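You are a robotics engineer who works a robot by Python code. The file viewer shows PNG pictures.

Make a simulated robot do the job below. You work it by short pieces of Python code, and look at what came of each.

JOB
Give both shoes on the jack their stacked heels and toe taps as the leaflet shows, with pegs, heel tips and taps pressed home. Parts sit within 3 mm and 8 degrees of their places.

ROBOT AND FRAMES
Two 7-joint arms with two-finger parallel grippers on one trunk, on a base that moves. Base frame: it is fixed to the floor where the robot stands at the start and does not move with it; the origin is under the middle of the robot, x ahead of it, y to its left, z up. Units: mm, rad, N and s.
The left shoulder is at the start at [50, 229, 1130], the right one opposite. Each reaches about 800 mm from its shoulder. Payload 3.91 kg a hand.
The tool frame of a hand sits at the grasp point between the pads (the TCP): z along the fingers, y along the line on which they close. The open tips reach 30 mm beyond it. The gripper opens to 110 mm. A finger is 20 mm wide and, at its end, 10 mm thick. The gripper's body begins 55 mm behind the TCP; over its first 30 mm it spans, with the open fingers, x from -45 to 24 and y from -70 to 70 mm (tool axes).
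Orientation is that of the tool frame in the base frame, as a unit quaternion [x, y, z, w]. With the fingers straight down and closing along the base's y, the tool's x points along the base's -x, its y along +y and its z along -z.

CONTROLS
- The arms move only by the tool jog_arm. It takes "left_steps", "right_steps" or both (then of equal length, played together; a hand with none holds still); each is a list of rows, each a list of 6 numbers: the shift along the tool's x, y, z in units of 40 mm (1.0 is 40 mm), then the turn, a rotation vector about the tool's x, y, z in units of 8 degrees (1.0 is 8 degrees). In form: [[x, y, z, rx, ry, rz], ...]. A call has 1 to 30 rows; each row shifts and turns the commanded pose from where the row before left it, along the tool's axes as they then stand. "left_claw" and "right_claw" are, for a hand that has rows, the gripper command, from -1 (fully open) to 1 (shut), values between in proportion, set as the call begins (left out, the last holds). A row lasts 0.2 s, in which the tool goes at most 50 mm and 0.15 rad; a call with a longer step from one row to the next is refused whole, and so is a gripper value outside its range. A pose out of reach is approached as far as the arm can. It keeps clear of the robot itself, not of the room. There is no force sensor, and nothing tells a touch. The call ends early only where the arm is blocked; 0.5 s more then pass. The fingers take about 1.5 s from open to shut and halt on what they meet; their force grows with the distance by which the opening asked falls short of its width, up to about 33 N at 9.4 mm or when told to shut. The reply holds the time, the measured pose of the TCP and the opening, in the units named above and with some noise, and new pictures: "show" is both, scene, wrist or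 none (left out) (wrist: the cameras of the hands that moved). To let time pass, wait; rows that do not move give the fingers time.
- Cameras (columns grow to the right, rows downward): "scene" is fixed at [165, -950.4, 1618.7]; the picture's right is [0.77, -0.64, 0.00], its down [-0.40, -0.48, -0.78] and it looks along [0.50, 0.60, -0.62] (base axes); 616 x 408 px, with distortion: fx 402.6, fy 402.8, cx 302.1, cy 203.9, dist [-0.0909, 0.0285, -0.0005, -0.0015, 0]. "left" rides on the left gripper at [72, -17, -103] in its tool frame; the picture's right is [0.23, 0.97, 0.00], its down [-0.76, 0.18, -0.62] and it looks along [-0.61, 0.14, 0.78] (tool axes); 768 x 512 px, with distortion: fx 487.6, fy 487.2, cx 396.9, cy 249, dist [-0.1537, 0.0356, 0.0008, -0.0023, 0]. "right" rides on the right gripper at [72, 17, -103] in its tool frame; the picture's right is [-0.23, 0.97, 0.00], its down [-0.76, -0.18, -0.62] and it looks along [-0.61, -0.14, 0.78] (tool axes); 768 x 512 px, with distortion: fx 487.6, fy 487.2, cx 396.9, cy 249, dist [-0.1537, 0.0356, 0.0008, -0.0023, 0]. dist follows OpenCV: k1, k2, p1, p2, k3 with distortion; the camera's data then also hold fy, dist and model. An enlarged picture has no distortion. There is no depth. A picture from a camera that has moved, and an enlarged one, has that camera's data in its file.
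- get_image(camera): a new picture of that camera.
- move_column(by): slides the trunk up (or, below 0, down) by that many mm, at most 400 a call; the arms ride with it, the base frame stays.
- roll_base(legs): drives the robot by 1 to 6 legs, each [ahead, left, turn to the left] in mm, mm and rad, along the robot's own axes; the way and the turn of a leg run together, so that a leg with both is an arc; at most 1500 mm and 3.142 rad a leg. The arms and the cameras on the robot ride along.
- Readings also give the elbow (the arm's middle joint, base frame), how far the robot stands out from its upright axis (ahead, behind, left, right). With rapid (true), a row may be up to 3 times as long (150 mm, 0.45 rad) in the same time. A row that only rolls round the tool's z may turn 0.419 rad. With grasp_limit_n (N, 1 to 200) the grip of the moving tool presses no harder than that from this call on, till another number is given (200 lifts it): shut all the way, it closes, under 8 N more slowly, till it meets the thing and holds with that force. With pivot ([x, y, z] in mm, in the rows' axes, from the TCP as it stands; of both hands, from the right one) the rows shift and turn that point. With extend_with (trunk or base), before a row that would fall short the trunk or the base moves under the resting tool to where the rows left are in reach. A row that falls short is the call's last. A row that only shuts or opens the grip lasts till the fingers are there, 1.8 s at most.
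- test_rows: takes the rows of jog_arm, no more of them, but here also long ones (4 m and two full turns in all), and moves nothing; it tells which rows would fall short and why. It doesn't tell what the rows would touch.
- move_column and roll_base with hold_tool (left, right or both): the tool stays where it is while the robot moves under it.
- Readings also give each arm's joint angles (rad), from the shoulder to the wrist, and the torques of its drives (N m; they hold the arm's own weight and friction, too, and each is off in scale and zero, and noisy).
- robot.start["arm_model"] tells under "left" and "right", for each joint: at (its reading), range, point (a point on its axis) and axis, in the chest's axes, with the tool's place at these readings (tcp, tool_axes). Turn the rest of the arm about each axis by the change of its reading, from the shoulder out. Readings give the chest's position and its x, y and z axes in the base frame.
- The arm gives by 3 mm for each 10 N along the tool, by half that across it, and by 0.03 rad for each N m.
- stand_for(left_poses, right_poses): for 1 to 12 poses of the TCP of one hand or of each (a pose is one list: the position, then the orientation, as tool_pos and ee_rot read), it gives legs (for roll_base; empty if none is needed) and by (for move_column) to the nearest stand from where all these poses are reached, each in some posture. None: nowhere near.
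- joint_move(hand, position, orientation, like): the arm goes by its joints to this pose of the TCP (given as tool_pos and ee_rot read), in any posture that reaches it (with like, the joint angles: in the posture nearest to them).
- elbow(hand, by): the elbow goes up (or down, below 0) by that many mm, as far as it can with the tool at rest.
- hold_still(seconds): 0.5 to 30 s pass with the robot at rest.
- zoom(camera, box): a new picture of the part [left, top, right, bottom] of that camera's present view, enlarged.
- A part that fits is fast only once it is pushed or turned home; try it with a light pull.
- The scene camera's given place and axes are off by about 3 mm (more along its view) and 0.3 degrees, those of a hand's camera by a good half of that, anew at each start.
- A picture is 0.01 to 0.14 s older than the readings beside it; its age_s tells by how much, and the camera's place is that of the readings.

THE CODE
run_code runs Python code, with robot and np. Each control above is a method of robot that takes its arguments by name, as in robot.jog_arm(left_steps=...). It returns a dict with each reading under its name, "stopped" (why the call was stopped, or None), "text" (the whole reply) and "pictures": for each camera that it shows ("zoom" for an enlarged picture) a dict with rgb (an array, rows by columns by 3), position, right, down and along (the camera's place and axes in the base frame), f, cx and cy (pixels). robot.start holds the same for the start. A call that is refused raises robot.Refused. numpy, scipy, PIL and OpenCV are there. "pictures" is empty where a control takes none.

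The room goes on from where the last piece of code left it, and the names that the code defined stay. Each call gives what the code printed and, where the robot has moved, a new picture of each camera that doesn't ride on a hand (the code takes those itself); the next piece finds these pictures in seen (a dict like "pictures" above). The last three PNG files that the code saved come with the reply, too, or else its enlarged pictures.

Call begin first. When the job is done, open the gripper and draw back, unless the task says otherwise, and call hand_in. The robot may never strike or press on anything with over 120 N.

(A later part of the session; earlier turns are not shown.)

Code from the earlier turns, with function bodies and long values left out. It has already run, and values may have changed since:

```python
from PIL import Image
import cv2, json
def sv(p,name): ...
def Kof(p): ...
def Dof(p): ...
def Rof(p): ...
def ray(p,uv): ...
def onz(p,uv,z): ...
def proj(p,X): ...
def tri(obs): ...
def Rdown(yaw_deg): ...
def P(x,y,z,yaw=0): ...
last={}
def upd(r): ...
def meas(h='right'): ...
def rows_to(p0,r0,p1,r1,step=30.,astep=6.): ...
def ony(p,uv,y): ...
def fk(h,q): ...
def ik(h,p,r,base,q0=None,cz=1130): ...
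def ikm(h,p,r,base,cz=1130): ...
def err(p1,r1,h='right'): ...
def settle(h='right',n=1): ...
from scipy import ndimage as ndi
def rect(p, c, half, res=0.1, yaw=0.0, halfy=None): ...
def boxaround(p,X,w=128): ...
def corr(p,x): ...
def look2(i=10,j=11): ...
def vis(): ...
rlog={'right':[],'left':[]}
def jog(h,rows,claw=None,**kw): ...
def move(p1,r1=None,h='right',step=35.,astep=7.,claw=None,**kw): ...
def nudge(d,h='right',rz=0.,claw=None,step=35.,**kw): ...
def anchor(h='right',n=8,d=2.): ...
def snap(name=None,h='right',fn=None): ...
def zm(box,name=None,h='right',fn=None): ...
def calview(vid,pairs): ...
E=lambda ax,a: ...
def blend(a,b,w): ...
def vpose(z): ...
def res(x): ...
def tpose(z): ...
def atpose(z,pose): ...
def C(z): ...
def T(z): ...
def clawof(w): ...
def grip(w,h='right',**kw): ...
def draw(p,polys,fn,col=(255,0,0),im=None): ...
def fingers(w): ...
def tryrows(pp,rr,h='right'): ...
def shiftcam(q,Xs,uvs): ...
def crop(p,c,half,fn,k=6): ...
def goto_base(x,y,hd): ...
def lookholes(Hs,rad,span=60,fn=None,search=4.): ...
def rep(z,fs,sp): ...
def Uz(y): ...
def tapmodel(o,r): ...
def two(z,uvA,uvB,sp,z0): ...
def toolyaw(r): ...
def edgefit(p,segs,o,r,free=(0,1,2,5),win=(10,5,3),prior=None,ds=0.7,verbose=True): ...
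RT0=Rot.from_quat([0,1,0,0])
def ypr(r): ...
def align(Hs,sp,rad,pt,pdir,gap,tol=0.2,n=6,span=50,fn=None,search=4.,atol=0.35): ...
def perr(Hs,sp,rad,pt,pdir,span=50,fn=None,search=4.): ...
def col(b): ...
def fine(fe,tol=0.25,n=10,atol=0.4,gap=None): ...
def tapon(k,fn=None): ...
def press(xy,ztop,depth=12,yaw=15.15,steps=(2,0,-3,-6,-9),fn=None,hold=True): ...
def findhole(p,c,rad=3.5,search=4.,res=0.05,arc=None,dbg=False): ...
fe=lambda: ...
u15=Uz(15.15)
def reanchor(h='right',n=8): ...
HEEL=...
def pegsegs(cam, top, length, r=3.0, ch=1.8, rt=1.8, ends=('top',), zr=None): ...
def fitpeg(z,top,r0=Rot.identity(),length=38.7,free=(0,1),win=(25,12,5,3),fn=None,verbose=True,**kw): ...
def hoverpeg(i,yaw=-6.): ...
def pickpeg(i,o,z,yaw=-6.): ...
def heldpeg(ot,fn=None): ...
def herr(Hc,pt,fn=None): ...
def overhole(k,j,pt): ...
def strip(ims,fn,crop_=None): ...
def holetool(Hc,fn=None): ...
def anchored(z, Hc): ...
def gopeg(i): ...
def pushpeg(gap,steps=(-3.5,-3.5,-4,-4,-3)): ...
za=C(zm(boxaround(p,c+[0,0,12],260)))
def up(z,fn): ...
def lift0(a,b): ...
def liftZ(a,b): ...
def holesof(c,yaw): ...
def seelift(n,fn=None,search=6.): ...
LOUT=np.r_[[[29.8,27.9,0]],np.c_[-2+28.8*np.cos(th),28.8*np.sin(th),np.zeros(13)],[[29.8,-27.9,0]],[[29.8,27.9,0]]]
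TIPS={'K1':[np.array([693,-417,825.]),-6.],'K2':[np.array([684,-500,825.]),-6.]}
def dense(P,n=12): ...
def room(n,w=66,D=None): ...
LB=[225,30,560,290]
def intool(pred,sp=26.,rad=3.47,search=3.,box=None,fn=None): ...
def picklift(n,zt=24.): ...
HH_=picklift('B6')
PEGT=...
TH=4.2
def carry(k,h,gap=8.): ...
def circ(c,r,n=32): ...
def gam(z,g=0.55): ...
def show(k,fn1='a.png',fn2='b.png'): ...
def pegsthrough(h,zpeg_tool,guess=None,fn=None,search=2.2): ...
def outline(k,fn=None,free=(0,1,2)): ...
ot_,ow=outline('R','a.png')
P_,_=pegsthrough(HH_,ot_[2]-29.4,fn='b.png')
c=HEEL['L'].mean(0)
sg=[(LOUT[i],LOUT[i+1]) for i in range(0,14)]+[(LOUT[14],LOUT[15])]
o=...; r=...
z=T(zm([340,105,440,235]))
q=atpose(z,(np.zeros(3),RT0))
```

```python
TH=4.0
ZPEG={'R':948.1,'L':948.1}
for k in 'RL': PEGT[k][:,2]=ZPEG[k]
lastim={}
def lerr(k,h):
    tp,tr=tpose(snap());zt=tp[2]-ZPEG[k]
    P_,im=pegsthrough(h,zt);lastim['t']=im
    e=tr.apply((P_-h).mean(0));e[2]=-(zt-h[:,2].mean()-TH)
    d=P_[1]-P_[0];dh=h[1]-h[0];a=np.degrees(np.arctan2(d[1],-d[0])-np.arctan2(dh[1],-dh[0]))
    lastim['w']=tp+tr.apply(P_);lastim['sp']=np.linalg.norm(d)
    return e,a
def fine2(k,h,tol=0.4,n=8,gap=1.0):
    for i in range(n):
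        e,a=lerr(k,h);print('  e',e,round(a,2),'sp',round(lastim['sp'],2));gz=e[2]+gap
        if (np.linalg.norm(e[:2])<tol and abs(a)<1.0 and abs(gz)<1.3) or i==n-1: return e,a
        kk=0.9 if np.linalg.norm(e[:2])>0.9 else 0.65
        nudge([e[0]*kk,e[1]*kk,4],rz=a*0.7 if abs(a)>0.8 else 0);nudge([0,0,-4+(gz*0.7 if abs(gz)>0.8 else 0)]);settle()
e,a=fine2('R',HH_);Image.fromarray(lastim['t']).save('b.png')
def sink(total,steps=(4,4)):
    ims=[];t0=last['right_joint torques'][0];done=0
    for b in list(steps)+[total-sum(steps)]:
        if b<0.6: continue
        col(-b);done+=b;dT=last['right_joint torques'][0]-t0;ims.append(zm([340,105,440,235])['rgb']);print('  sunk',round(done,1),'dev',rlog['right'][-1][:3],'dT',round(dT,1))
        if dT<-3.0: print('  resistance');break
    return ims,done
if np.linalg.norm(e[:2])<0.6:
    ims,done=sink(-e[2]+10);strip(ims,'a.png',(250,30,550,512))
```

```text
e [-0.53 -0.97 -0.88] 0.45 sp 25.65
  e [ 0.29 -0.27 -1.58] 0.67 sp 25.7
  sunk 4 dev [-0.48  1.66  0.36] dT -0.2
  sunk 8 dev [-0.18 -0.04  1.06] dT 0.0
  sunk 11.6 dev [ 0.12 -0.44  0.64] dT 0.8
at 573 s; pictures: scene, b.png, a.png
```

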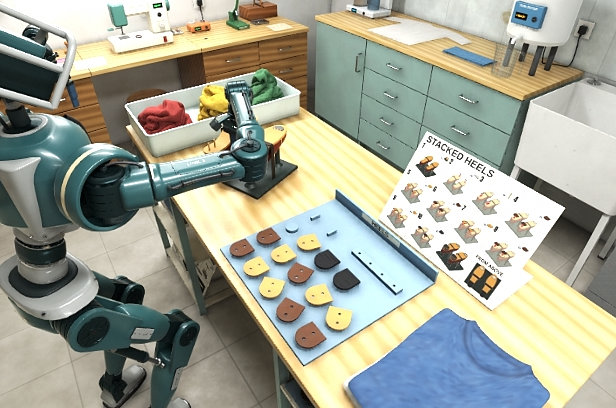

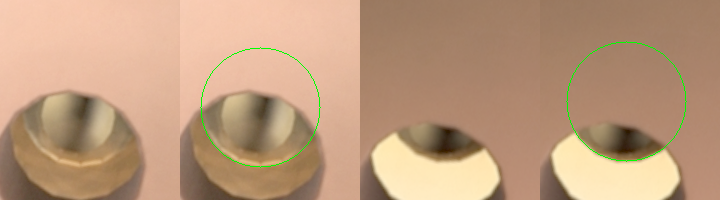

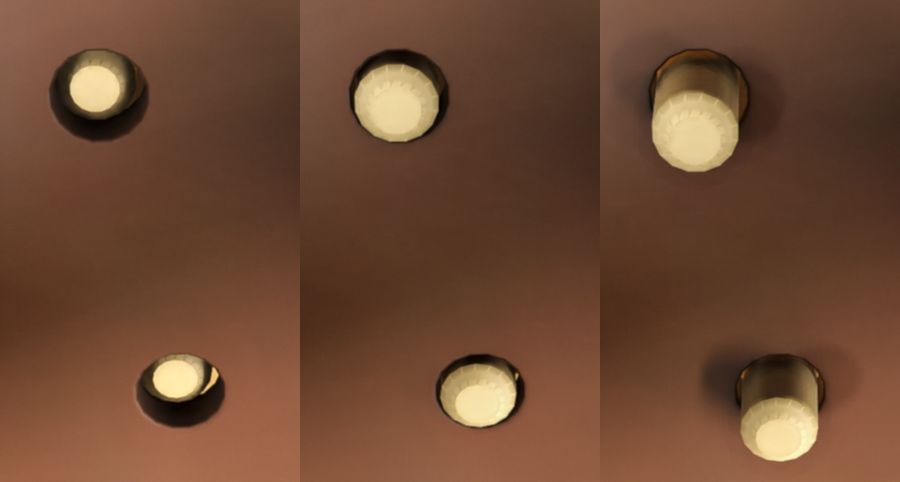

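```python
ims,d2=sink(15.3,steps=(8,));i0=zm(LB)['rgb'];grip(66);i1=zm(LB)['rgb']
col(done+d2);nudge([0,0,10]);settle()
def stackcheck(k,n,fn=None):
    z=C(zm([215,0,575,270]));c=HEEL[k].mean(0)+[0,0,1.5+4*n]
    sg=[(LOUT[i],LOUT[i+1]) for i in [0,1,12,13,14]]
    o,r=edgefit(z,sg,c+u15.apply([0.5,0,0]),u15,free=(0,1,2,5),win=(10,5,3))
    print('  stack top',o,'rel',u15.inv().apply(o-c),'yaw',r.as_euler('xyz',degrees=True)[2].round(2))
    if fn: draw(z,[o+r.apply(LOUT)],fn,(0,255,0))
    return z
z=stackcheck('R',1,'b.png');strip([i0,i1],'a.png')
```

```text
sunk 8 dev [-0.18  0.76  1.84] dT -1.2
  sunk 15.3 dev [ 0.22 -0.24 -0.16] dT -1.1
fit n 185 / 189 mad px 0.26 in 0.9
  stack top [717.06   0.55 927.83] rel [-3.38 -0.48  4.83] yaw 14.42
at 577 s; pictures: scene, b.png, a.png
```

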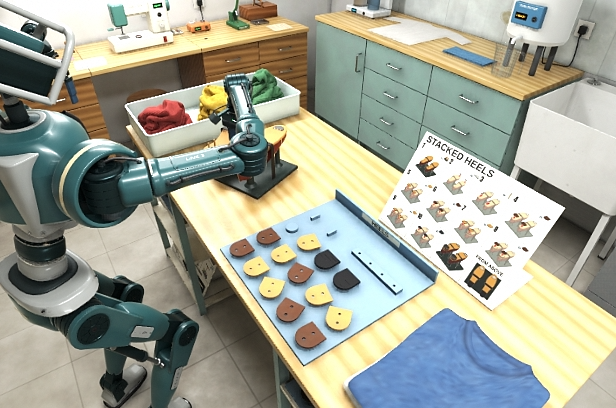

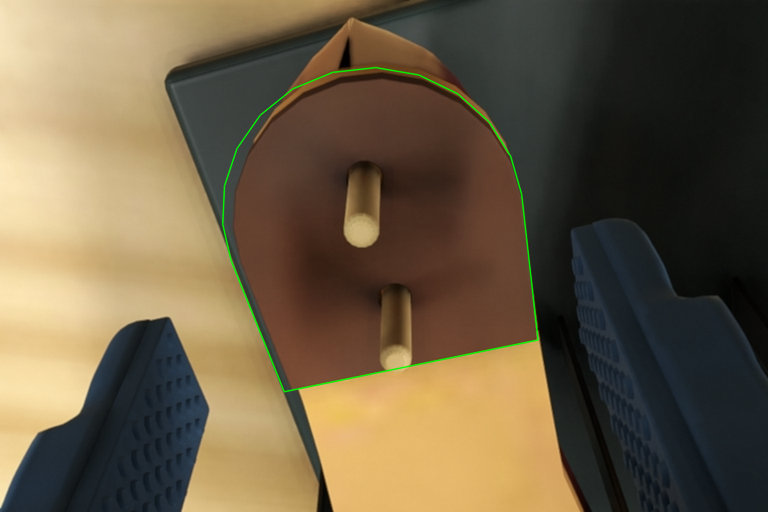

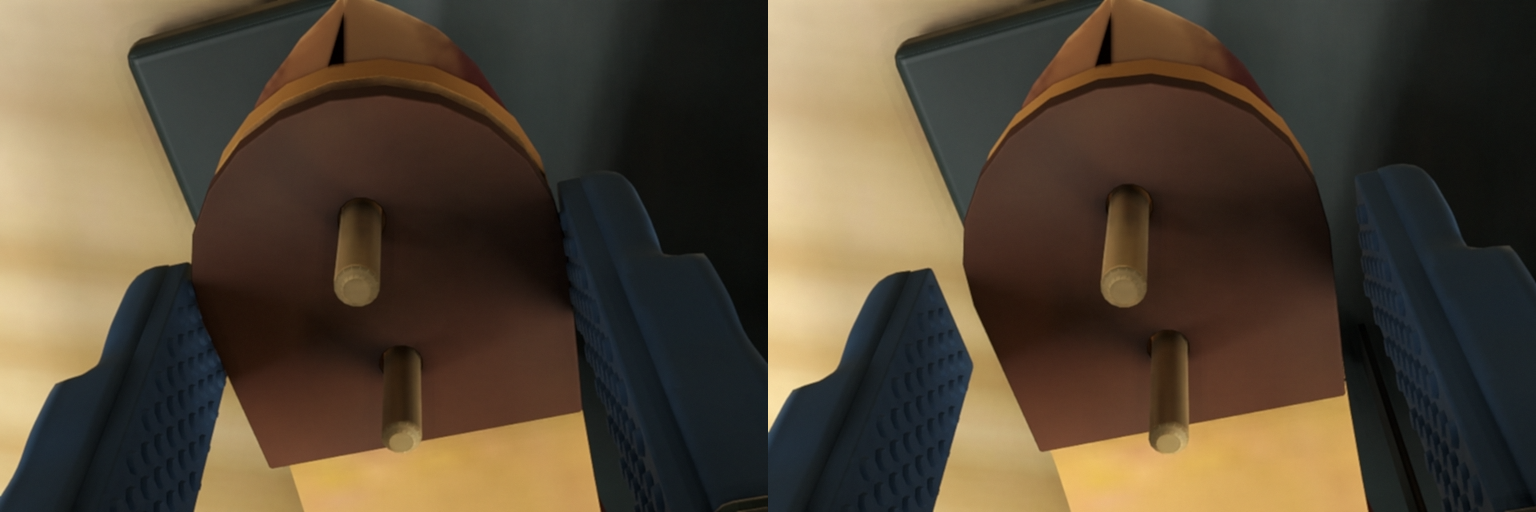

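```python
def toolfit(o,r=None,idx=(0,1,2,11,12,13,14),win=(10,5,3),z=None):
    z=T(zm(LB)) if z is None else z
    o,r=edgefit(z,[(LOUT[i],LOUT[i+1]) for i in idx],o,RT0 if r is None else r,free=(0,1,2,5),win=win,verbose=False);return o,r,z
def lay(n,k,layer):
    print('==',n,k,layer,'room',room(n))
    h=picklift(n)
    if abs(last['right_grip_width']-56.7)>1.2 or abs(h[:,2].mean()-24)>1.6: print('odd grip');return None
    carry(k,h);nudge([0,0,-6],step=3);settle()
    e,a=fine2(k,h)
    if np.linalg.norm(e[:2])>0.7 or abs(lastim['sp']-26)>1.3: print('not aligned');Image.fromarray(lastim['t']).save('b.png');return None
    PEGT[k][:,:2]=0.5*PEGT[k][:,:2]+0.5*lastim['w'][:,:2]
    hang=30-(h[:,2].mean()+TH)              # fingertips below the underside
    total=-e[2]+29.0-4*(layer-1)-max(hang+0.8,2.5)
    ims,done=sink(total,steps=(3.5,3) if total>8 else (3.5,))
    if done<total-0.7: strip(ims,'b.png',(250,30,550,512));return None
    i0=zm(LB)['rgb'];grip(66);o,r,z=toolfit(h.mean(0)+[0,0,hang+0.8]);print('  dropped',(o-h.mean(0)).round(2),ypr(r).round(2))
    col(done);nudge([0,0,25],step=15)
    return np.hstack([i0[40:500,150:620],z['rgb'][40:500,150:620]])
im=lay('B5','L',1)
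if im is not None: Image.fromarray(im.astype(np.uint8)).save('a.png');Image.fromarray(lastim['t']).save('b.png')
```

```text
== B5 L 1 room (11.3, 'T5')
 corr [  0.08   1.32 -27.08] -0.09
 before [ 0.24 -0.82 23.47]
 held [ 0.09 -0.1  23.43] yaw -0.25 r [3.52 3.51] w 56.5 56.5
  e [ 0.02 -0.63 -2.78] 1.87 sp 29.51
  e [-1.17 -0.87 -1.11] -1.51 sp 26.51
  e [-0.37  0.36 -0.91] -0.43 sp 26.4
  e [-1.1  -0.32 -0.56] -0.33 sp 26.15
  e [ 1.4  -0.07 -1.01] -0.43 sp 26.5
  e [ 0.51 -0.42 -1.06] -0.54 sp 26.3
  e [ 0.6  -0.48 -1.31] -0.43 sp 26.35
  e [ 0.4  -0.5  -1.16] -0.32 sp 26.25
  sunk 3.5 dev [-1.08  0.77  1.72] dT -0.7
  sunk 6.5 dev [-1.48  0.27  1.02] dT -0.6
  sunk 26.8 dev [-0.58  0.87  1.01] dT -0.2
  dropped [ 0.93 -0.19  3.8 ] [0.   0.   0.32]
at 612 s; pictures: scene, a.png, b.png
```

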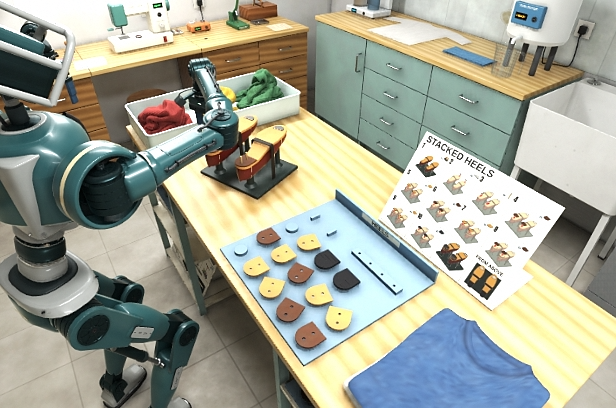

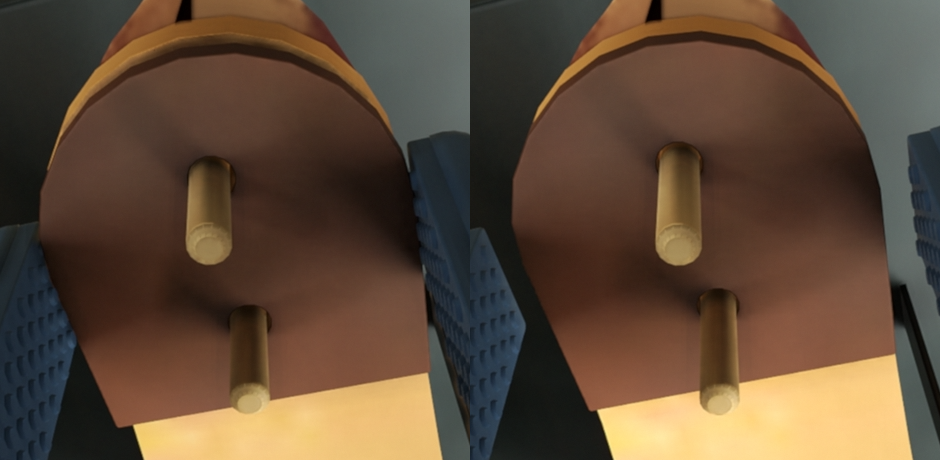

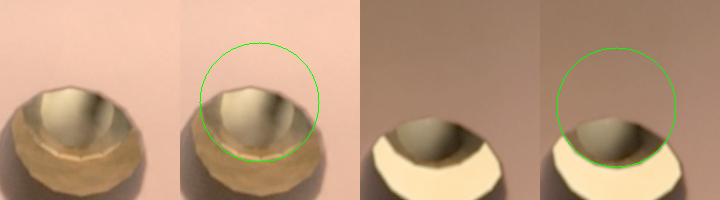

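```python
def layer(nR,nL,i):
    out=[];th_=[]
    for n,k in ((nR,'R'),(nL,'L')):
        im=lay(n,k,i)
        if im is None: break
        out.append(im);th_.append(lastim['t'])
    if out:
        Image.fromarray(np.vstack(out).astype(np.uint8)).save('a.png');Image.fromarray(np.vstack(th_)).save('c.png')
    print(last['chest position'],np.mean(rlog['right'][-10:],0))
layer('T4','T2',2)
```

```text
== T4 R 2 room (11.0, 'K1')
 corr [  0.4    0.26 -24.79] 0.16
 before [-0.13 -0.54 24.95]
 before [-0.15 -0.43 23.99]
 held [-0.32 -0.11 24.13] yaw -0.46 r [3.52 3.52] w 56.7 56.7
  e [-0.56 -0.07 -1.93] 0.66 sp 25.75
  e [ 0.6  -0.77 -1.76] 0.55 sp 25.85
  e [-0.28 -0.04 -1.51] 0.66 sp 25.8
  sunk 3.5 dev [-0.44  1.28  0.92] dT -0.4
  sunk 6.5 dev [-0.04  0.28 -0.08] dT -0.4
  sunk 23.8 dev [-0.94  0.88  1.26] dT -0.5
  dropped [0.28 0.42 2.27] [0.   0.   0.15]
== T2 L 2 room (18.1, 'B1')
 corr [  1.55   0.02 -27.09] 0.07
 before [ 0.3  -0.43 23.56]
 held [ 0.05 -0.06 23.76] yaw 0.17 r [3.49 3.5 ] w 56.6 56.6
  e [-0.08 -1.15 -1.17] -0.33 sp 26.15
  e [ 0.    0.98 -2.27] -0.33 sp 26.15
  e [ 0.5  -0.57 -1.27] -0.44 sp 26.25
  e [-0.04 -0.16 -1.37] -0.33 sp 26.3
  sunk 3.5 dev [-0.73  0.28  1.13] dT -0.1
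  sunk 6.5 dev [-0.53  0.98  0.63] dT 0.1
  sunk 23.3 dev [-1.23 -0.62 -0.04] dT -0.6
  dropped [ 0.82 -0.02  2.7 ] [0.   0.   0.18]
[159.7, 6.9, 1146.3] [-0.82 -0.15  0.44 -0.01  0.1  -0.09]
at 669 s; pictures: scene, a.png, c.png
```

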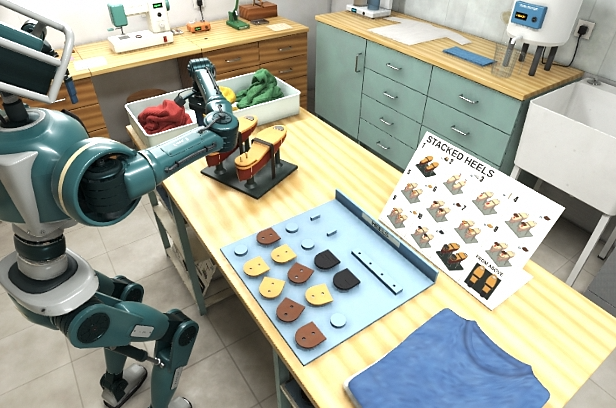

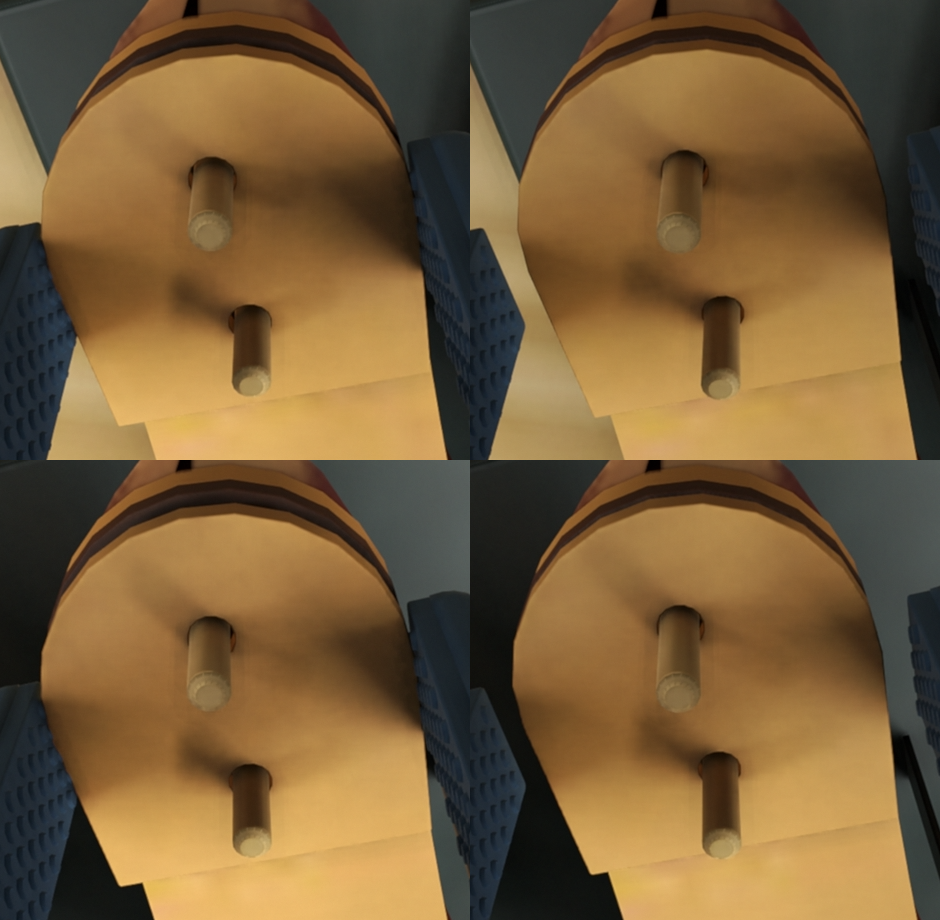

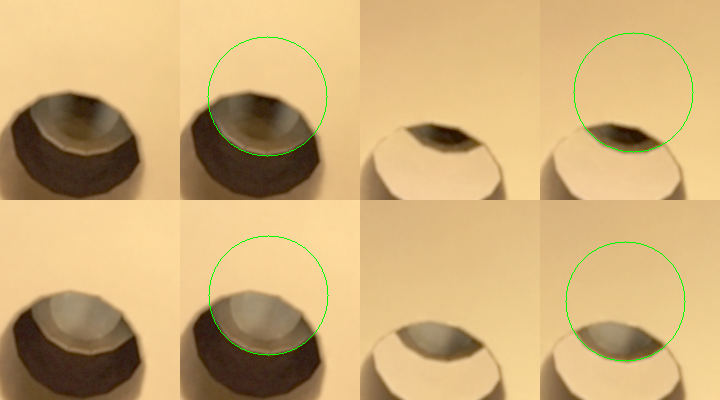

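```python
layer('B4','B3',3)
```

```text
== B4 R 3 room (11.2, 'T6')
 corr [  1.71  -3.82 -23.17] -0.02
 before [-0.37  1.75 24.96]
 before [ 0.82 -0.16 25.04]
 held [ 0.74 -0.07 25.01] yaw -0.12 r [3.51 3.51] w 56.3 56.3
  e [ 0.23 -0.25 -2.09] 0.11 sp 25.85
  sunk 3.5 dev [-1.09 -0.88  1.39] dT -1.0
  sunk 6.5 dev [-0.99 -1.18 -1.21] dT -0.2
  sunk 20.6 dev [-2.09 -0.18  0.28] dT -0.4
  dropped [0.26 0.12 1.86] [ 0.    0.   -0.05]
== B3 L 3 room (12.3, 'T3')
 corr [  3.59  -0.25 -25.02] 0.39
 before [-0.    0.82 25.35]
 before [ 0.86  0.26 23.29]
 held [ 1.07 -0.03 22.9 ] yaw -0.09 r [3.55 3.51] w 56.6 56.6
  e [-0.06  0.12 -2.05] 0.33 sp 26.0
  sunk 3.5 dev [-1.34  0.14 -0.3 ] dT 0.2
  sunk 6.5 dev [1.26 0.24 0.1 ] dT 0.6
  sunk 19.2 dev [-1.64  1.54 -0.95] dT 0.1
  dropped [0.42 0.04 2.91] [ 0.    0.   -0.22]
[160.0, 6.4, 1145.2] [-0.41  0.54 -0.6  -0.18 -0.02 -0.14]
at 718 s; pictures: scene, a.png, c.png
```

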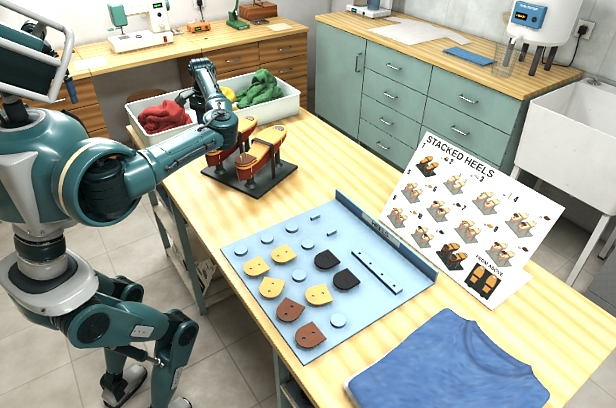

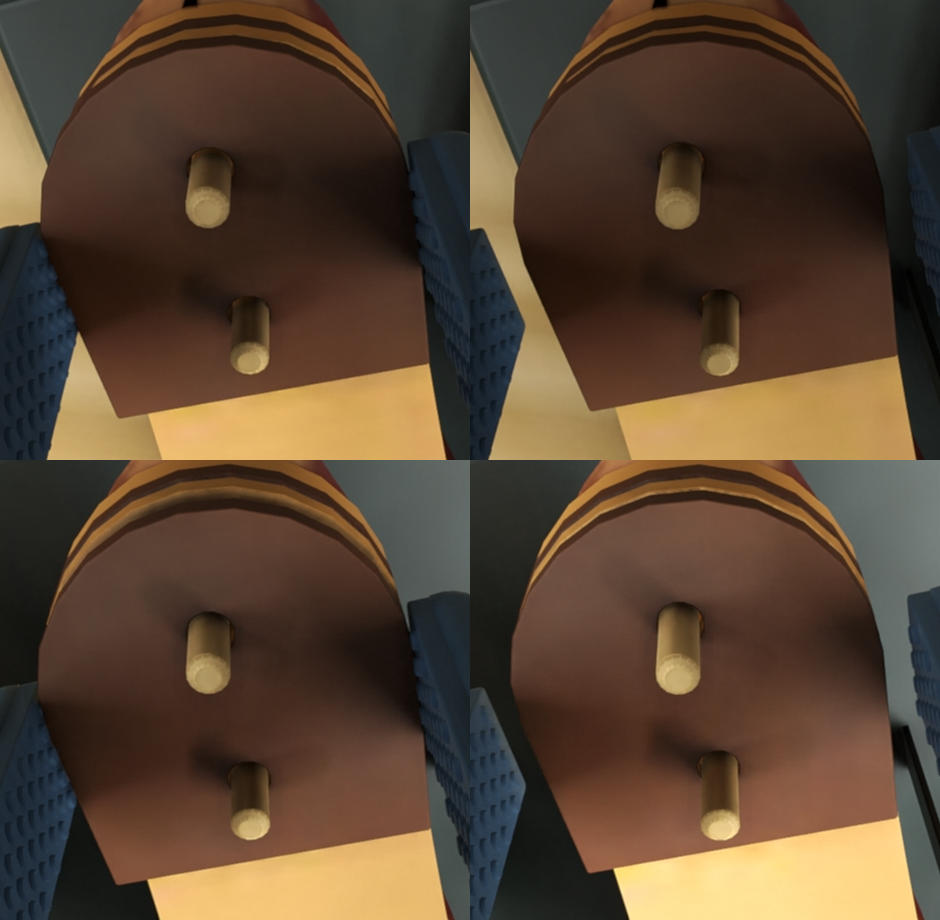

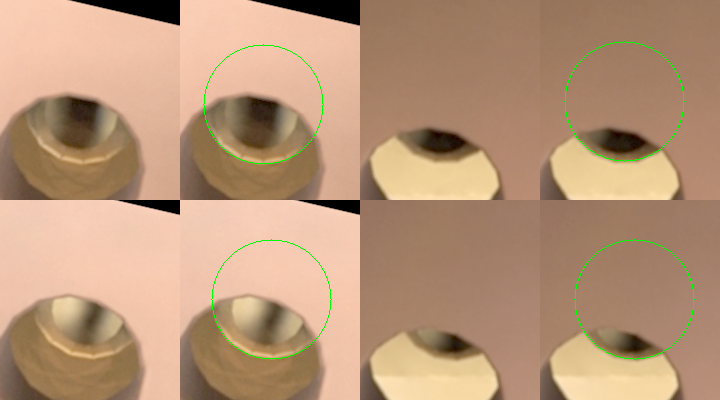

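```python
layer('T6','T1',4)
```

```text
== T6 R 4 room (43.9, 'T5')
 corr [  1.47  -1.83 -25.08] 0.35
 before [-0.3   0.63 24.31]
 held [-0.51 -0.11 24.42] yaw -0.0 r [3.51 3.51] w 56.5 56.5
  e [-0.23  0.11 -1.84] -0.62 sp 27.7
not aligned
[159.4, 6.1, 1145.1] [-0.9  -0.48  0.07  0.05 -0.15 -0.19]
at 736 s; pictures: scene, b.png
```

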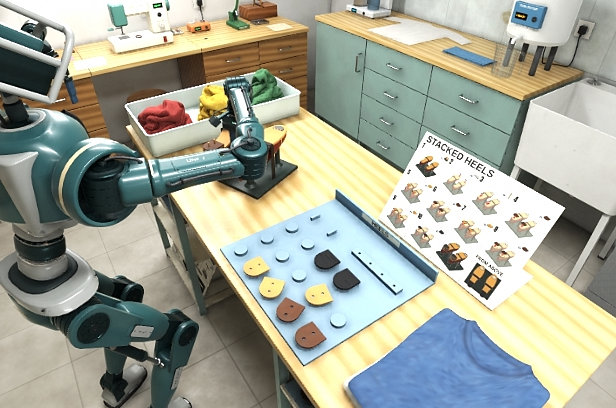

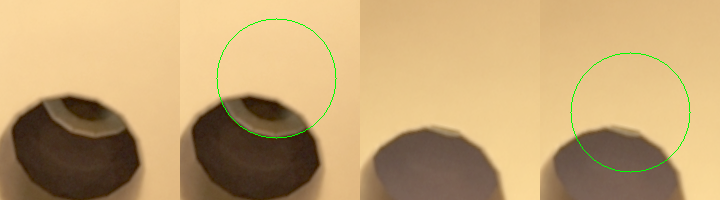

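```python
SPK={'R':25.75,'L':26.25}
def lerr(k,h):
    tp,tr=tpose(snap());zt=tp[2]-ZPEG[k]
    P_,im=pegsthrough(h,zt);lastim['t']=im
    d=P_[1]-P_[0];dh=h[1]-h[0];a=np.degrees(np.arctan2(d[1],-d[0])-np.arctan2(dh[1],-dh[0]));sp=np.linalg.norm(d)
    lastim['sp']=sp;lastim['ok']=abs(sp-SPK[k])<0.6 and abs(a)<2.5
    if not lastim['ok']: P_[1]=P_[0]+dh/26*SPK[k];a=0.
    e=tr.apply((P_-h).mean(0));e[2]=-(zt-h[:,2].mean()-TH);lastim['w']=tp+tr.apply(P_)
    return e,a
def fine2(k,h,tol=0.45,n=9,gap=1.0):
    for i in range(n):
        e,a=lerr(k,h);print('  e',e,round(a,2),'sp',round(lastim['sp'],2));gz=e[2]+gap
        if (lastim['ok'] and np.linalg.norm(e[:2])<tol and abs(a)<1.0 and abs(gz)<1.3) or i==n-1: return e,a
        kk=0.9 if np.linalg.norm(e[:2])>0.9 else 0.65
        nudge([e[0]*kk,e[1]*kk,4],rz=a*0.7 if abs(a)>0.8 else 0);nudge([0,0,-4+(gz*0.7 if abs(gz)>0.7 else 0)]);settle()
def finish(k,h,layer):
    e,a=fine2(k,h)
    if np.linalg.norm(e[:2])>0.7 or not lastim['ok']: print('not aligned');Image.fromarray(lastim['t']).save('b.png');return None
    PEGT[k][:,:2]=0.5*PEGT[k][:,:2]+0.5*lastim['w'][:,:2]
    hang=30-(h[:,2].mean()+TH)
    total=-e[2]+29.0-4*(layer-1)-max(hang+0.8,2.5)
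    ims,done=sink(total,steps=(3.5,3) if total>8 else (3.5,))
    if done<total-0.7: strip(ims,'b.png',(250,30,550,512));return None
    i0=zm(LB)['rgb'];grip(66);o,r,z=toolfit(h.mean(0)+[0,0,hang+0.8]);print('  dropped',(o-h.mean(0)).round(2),ypr(r).round(2))
    col(done);nudge([0,0,25],step=15)
    return np.hstack([i0[40:500,150:620],z['rgb'][40:500,150:620]])
def lay(n,k,layer):
    print('==',n,k,layer,'room',room(n))
    h=picklift(n);lastim['h']=h
    if abs(last['right_grip_width']-56.7)>1.2 or abs(h[:,2].mean()-24)>1.6: print('odd grip');return None
    carry(k,h);nudge([0,0,-6.5],step=3);settle()
    return finish(k,h,layer)
h,_=intool(np.array([[12.5,-.1,24.4],[-13.5,-.1,24.4]]));print(h)
im=finish('R',h,4)
if im is not None:
    im2=lay('T1','L',4)
    Image.fromarray(np.vstack([im]+([im2] if im2 is not None else [])).astype(np.uint8)).save('a.png')
```

```text
[[ 12.57  -0.09  24.22]
 [-13.43  -0.04  24.22]]
  e [-1.15 -0.01 -2.03] 0.0 sp 27.75
  e [ 0.23 -0.62 -1.72] -0.56 sp 25.45
  e [ 0.65 -0.17 -1.12] 0.11 sp 26.1
  e [-0.28  0.52 -0.62] 0.22 sp 26.1
  e [ 0.12 -0.21  0.18] 0.22 sp 25.95
  sunk 3.5 dev [-0.15 -0.18 -0.29] dT -0.2
  sunk 6.5 dev [-1.85 -0.78  0.71] dT 0.2
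  sunk 14.2 dev [-1.15  0.12  1.36] dT -0.2
  dropped [0.41 0.01 2.33] [0.   0.   0.11]
== T1 L 4 room (8.2, 'B2')
 corr [  2.9   -1.9  -25.88] 0.3
 before [-0.31  0.62 23.35]
 held [-0.39 -0.03 23.33] yaw -0.02 r [3.49 3.51] w 56.5 56.5
  e [ 0.76 -0.1   0.26] 0.0 sp 25.55
  e [ 0.24  0.37 -1.48] 0.22 sp 26.05
  sunk 3.5 dev [-0.6   1.1  -1.61] dT -0.2
  sunk 6.5 dev [ 0.8  -0.3  -1.41] dT -0.1
  sunk 15.0 dev [-0.3 -0.1 -1.4] dT -0.6
  dropped [ 1.62 -0.2   1.81] [ 0.    0.   -0.12]
at 773 s; pictures: scene, a.png
```

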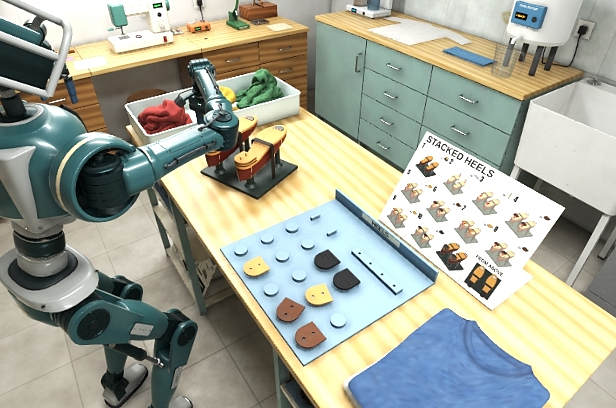

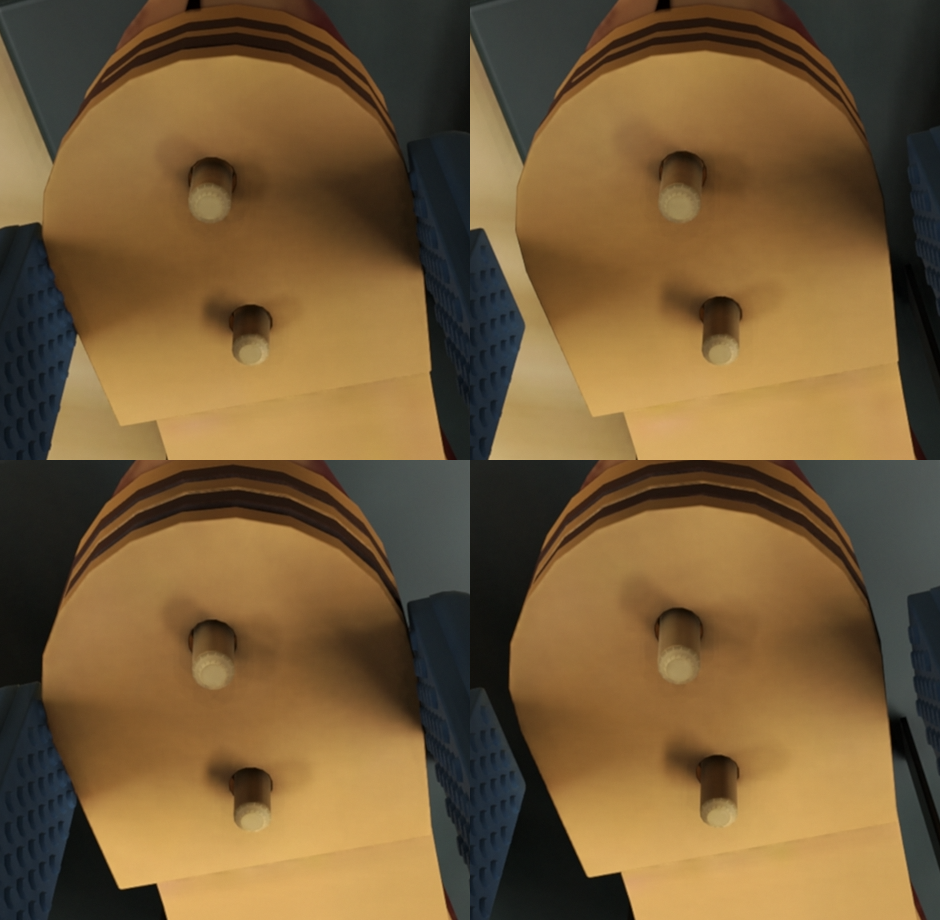

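```python
layer('B2','B1',5)
```

```text
== B2 R 5 room (10.5, 'B1')
 corr [  0.77  -1.01 -23.88] 0.32
 before [-0.95  0.23 24.76]
 held [-0.82 -0.01 24.64] yaw -0.2 r [3.54 3.51] w 56.7 56.7
  e [-0.96  0.98 -1.08] 0.11 sp 26.25
  e [ 0.49 -0.81 -0.58] -1.23 sp 25.76
  e [-0.03  0.22 -0.78] 1.09 sp 26.25
  e [ 0.13 -0.11 -0.33] 0.66 sp 26.2
  sunk 3.5 dev [-0.03 -0.81  0.56] dT -0.1
  sunk 6.5 dev [-0.23 -0.11 -1.74] dT -0.1
  sunk 10.8 dev [ 0.57  1.19 -1.11] dT -0.7
  dropped [0.29 0.08 0.77] [ 0.    0.   -0.63]
== B1 L 5 room (54.0, 'T3')
 corr [  2.56  -0.24 -24.82] -0.0
 before [ 0.16 -1.22 24.18]
 before [-0.53 -0.3  23.21]
 held [-0.41 -0.07 23.16] yaw 0.19 r [3.53 3.52] w 56.9 56.9
  e [-0.48 -0.62 -1.47] -0.33 sp 26.15
  e [-0.96  0.92 -0.77] -0.44 sp 26.05
  e [ 1.29 -0.27 -1.02] 0.0 sp 26.18
  e [-0.35 -0.47 -1.02] -0.44 sp 26.25
  e [-0.72 -0.35 -0.17] -0.44 sp 26.1
  e [ 0.28  1.04 -1.51] -0.11 sp 25.9
  e [ 0.19 -0.58 -1.56] -0.33 sp 26.25
  e [-0.04 -0.41 -1.56] -0.44 sp 26.2
  sunk 3.5 dev [0.83 0.35 0.46] dT -0.5
  sunk 6.5 dev [ 0.13 -0.55 -0.74] dT -0.5
  sunk 10.9 dev [ 1.23 -0.25 -0.92] dT -0.6
  dropped [0.54 0.08 2.07] [0.   0.   0.12]
[159.5, 5.3, 1157.2] [ 0.89  0.05 -0.68 -0.02  0.14 -0.15]
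at 841 s; pictures: scene, a.png, c.png
```

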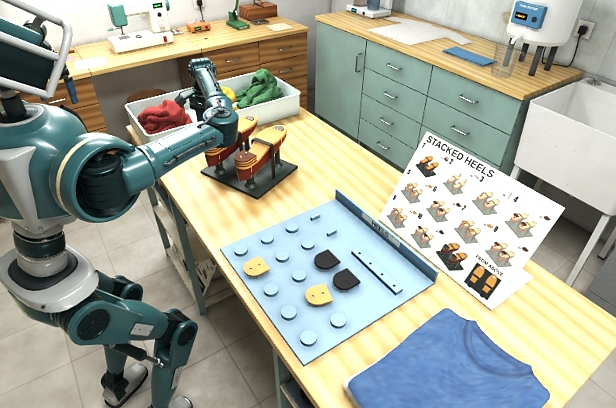

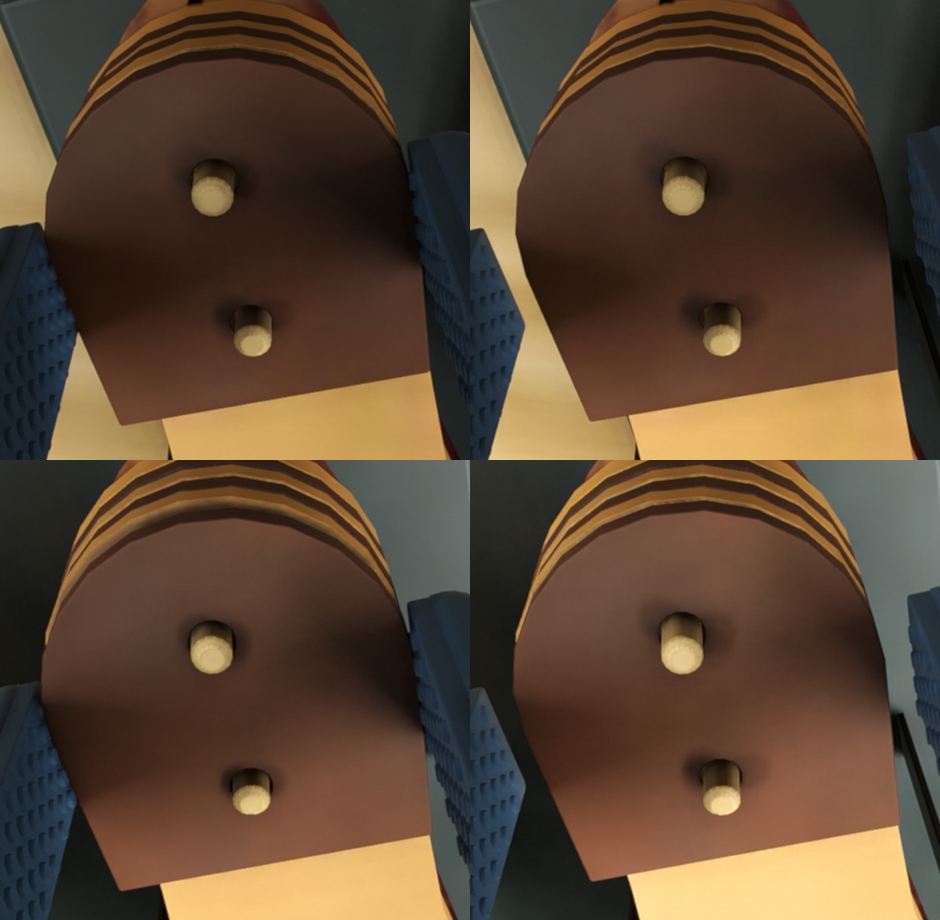

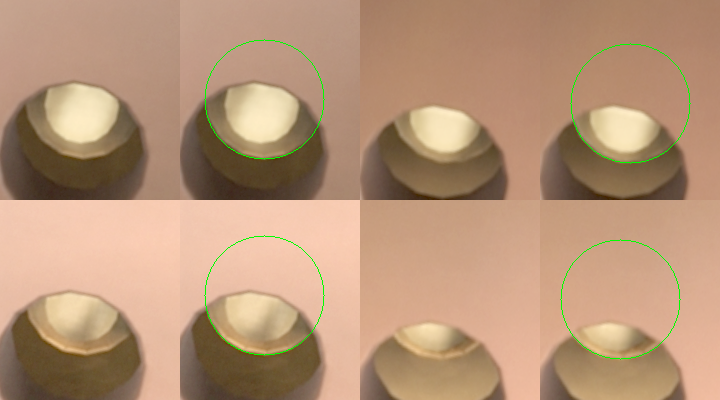

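```python
layer('T5','T3',6)
```

```text
== T5 R 6 room (99, None)
 corr [  1.43  -1.49 -24.42] 0.25
 before [ 0.89 -0.66 25.01]
 before [ 0.3   0.2  24.06]
 held [ 0.17 -0.11 24.17] yaw -0.15 r [3.51 3.5 ] w 56.5 56.5
  e [-0.92  0.41 -0.77] -0.11 sp 26.25
  e [-0.19 -0.31 -0.27] 0.0 sp 26.2
  sunk 3.5 dev [ 1.57 -0.46 -1.37] dT -0.5
  sunk 6.6 dev [ 2.17  0.14 -1.53] dT -0.6
  dropped [0.59 0.17 0.02] [0.   0.   0.22]
== T3 L 6 room (42.3, 'K2')
 corr [ -0.12  -0.57 -24.65] -0.1
 before [-1.03  0.4  23.99]
 held [-1.22 -0.07 24.21] yaw 0.36 r [3.51 3.52] w 56.7 56.7
  e [ 0.17 -0.2  -1.15] 0.54 sp 26.4
  sunk 3.5 dev [ 1.12  0.25 -1.01] dT -0.2
  sunk 7.6 dev [ 1.32 -0.45  0.05] dT -2.2
  dropped [ 1.36  1.09 -1.42] [0.   0.   0.44]
[159.2, 5.9, 1172.3] [ 1.54  0.14 -1.6   0.1   0.13 -0.53]
at 891 s; pictures: scene, a.png, c.png
```

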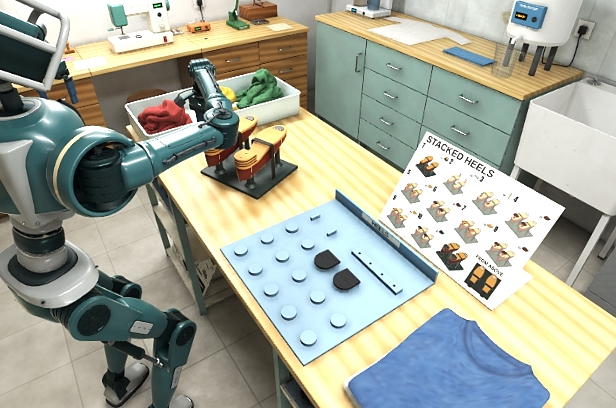

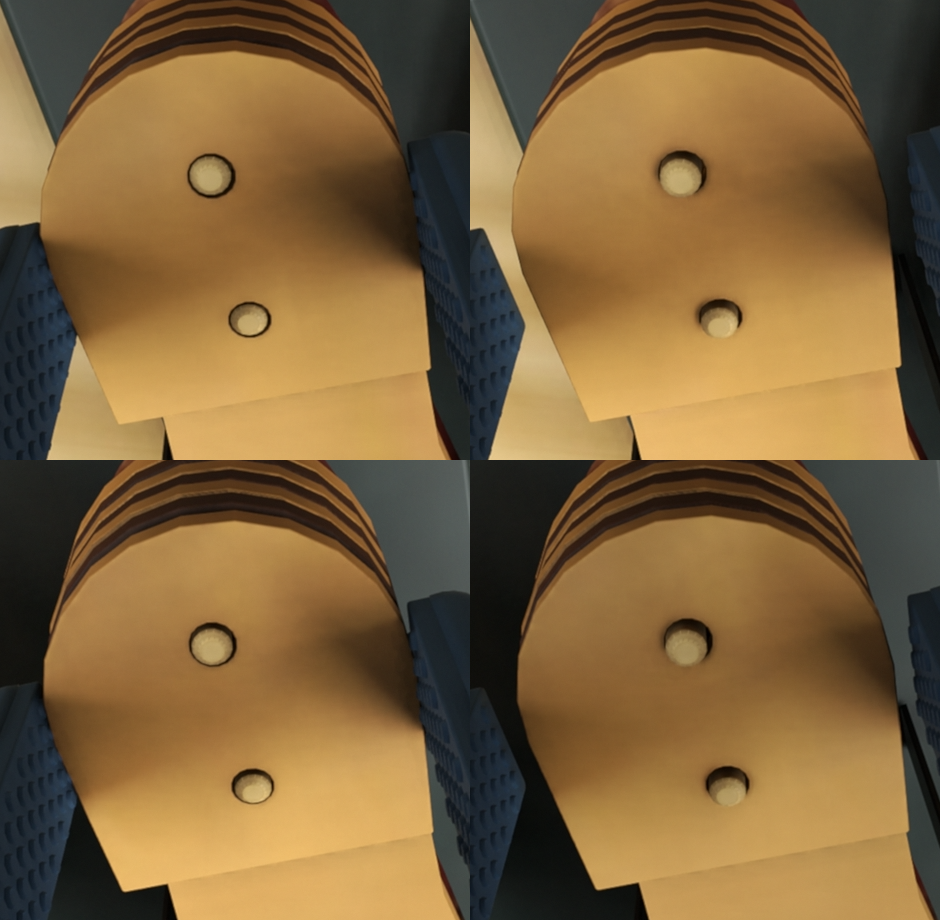

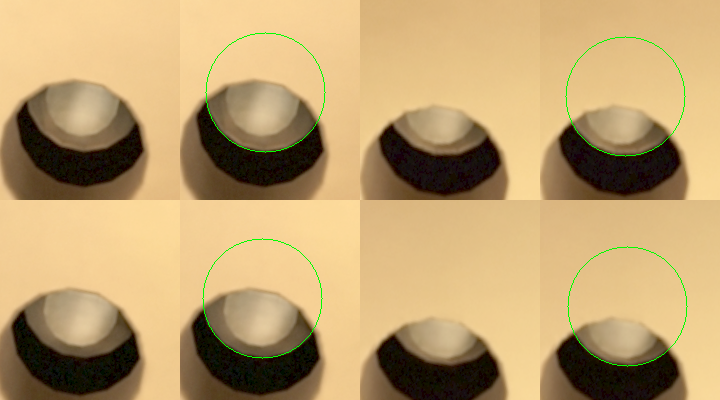

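```python
print(np.mean(rlog['right'][-10:],0));reanchor(n=10)
grip(110);nudge([0,0,20]);col(-25)
def lowview(k,yaw=15.,back=120,up=45,tilt=-42,name=None,fn=None,span=150):
    c=HEEL[k].mean(0)+[0,0,20];rr=Rdown(yaw)*E('y',tilt);pp=c+Uz(yaw).apply([-back,0,up])
    if not tryrows(pp,rr): return None
    move(pp,rr);settle();p=C(snap());print(p['position'],proj(p,c));z=C(zm(boxaround(p,c,span),name))
    if fn: sv(z,fn)
    return z
zL=lowview('L',back=110,up=40,fn='a.png',span=170)
zR=lowview('R',back=110,up=40,fn='b.png',span=170)
```

```text
[ 1.54  0.14 -1.6   0.1   0.13 -0.53]
reanchor [ 1.54  0.14 -1.6   0.1   0.13 -0.53]
[ 457.22   96.82 1006.29] [421.08 189.85]
[ 494.17  -41.53 1006.45] [418.57 189.49]
at 899 s; pictures: scene, a.png, b.png
```

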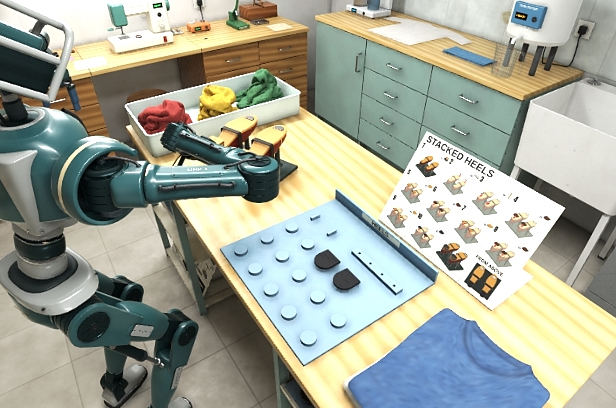

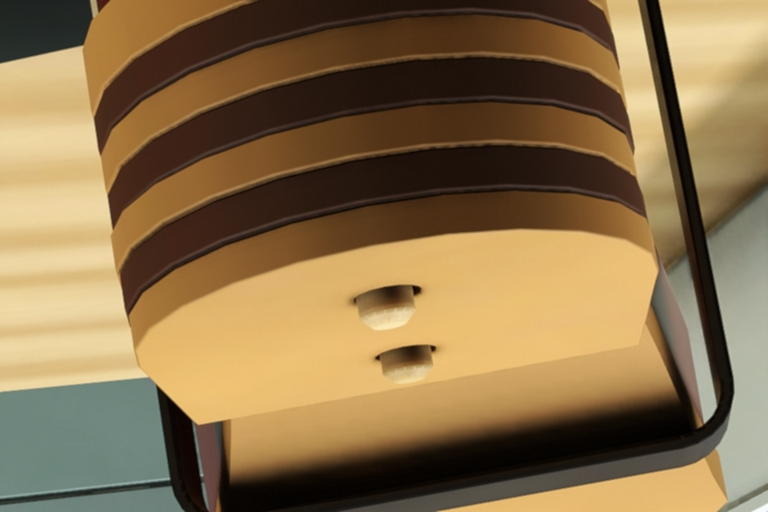

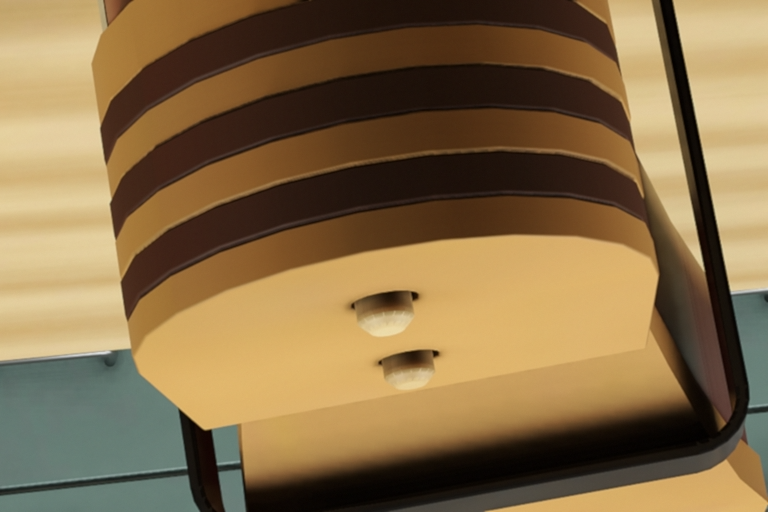

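```python
move([640,-120,1040],Rdown(10));move([660,-400,980],Rdown(-6))
c=TIPS['K1'][0];rr=Rdown(-6)*E('y',-42);pp=c+Uz(-6).apply([-100,0,55])
if tryrows(pp,rr):
    move(pp,rr);settle();p=C(snap());print(p['position']);zk=C(zm(boxaround(p,c,190),'k1low'));sv(zk,'a.png')
move(c+[0,0,85],Rdown(-6));settle();p=C(snap());zk1=C(zm(boxaround(p,c,280),'k1'));sv(zk1,'b.png')
c=TIPS['K2'][0];move(c+[0,0,85],Rdown(-6));settle();p=C(snap());zk2=C(zm(boxaround(p,c,280),'k2'));sv(zk2,'c.png')
```

```text
[ 478.52 -376.91  909.18]
at 908 s; pictures: scene, a.png, b.png, c.png
```

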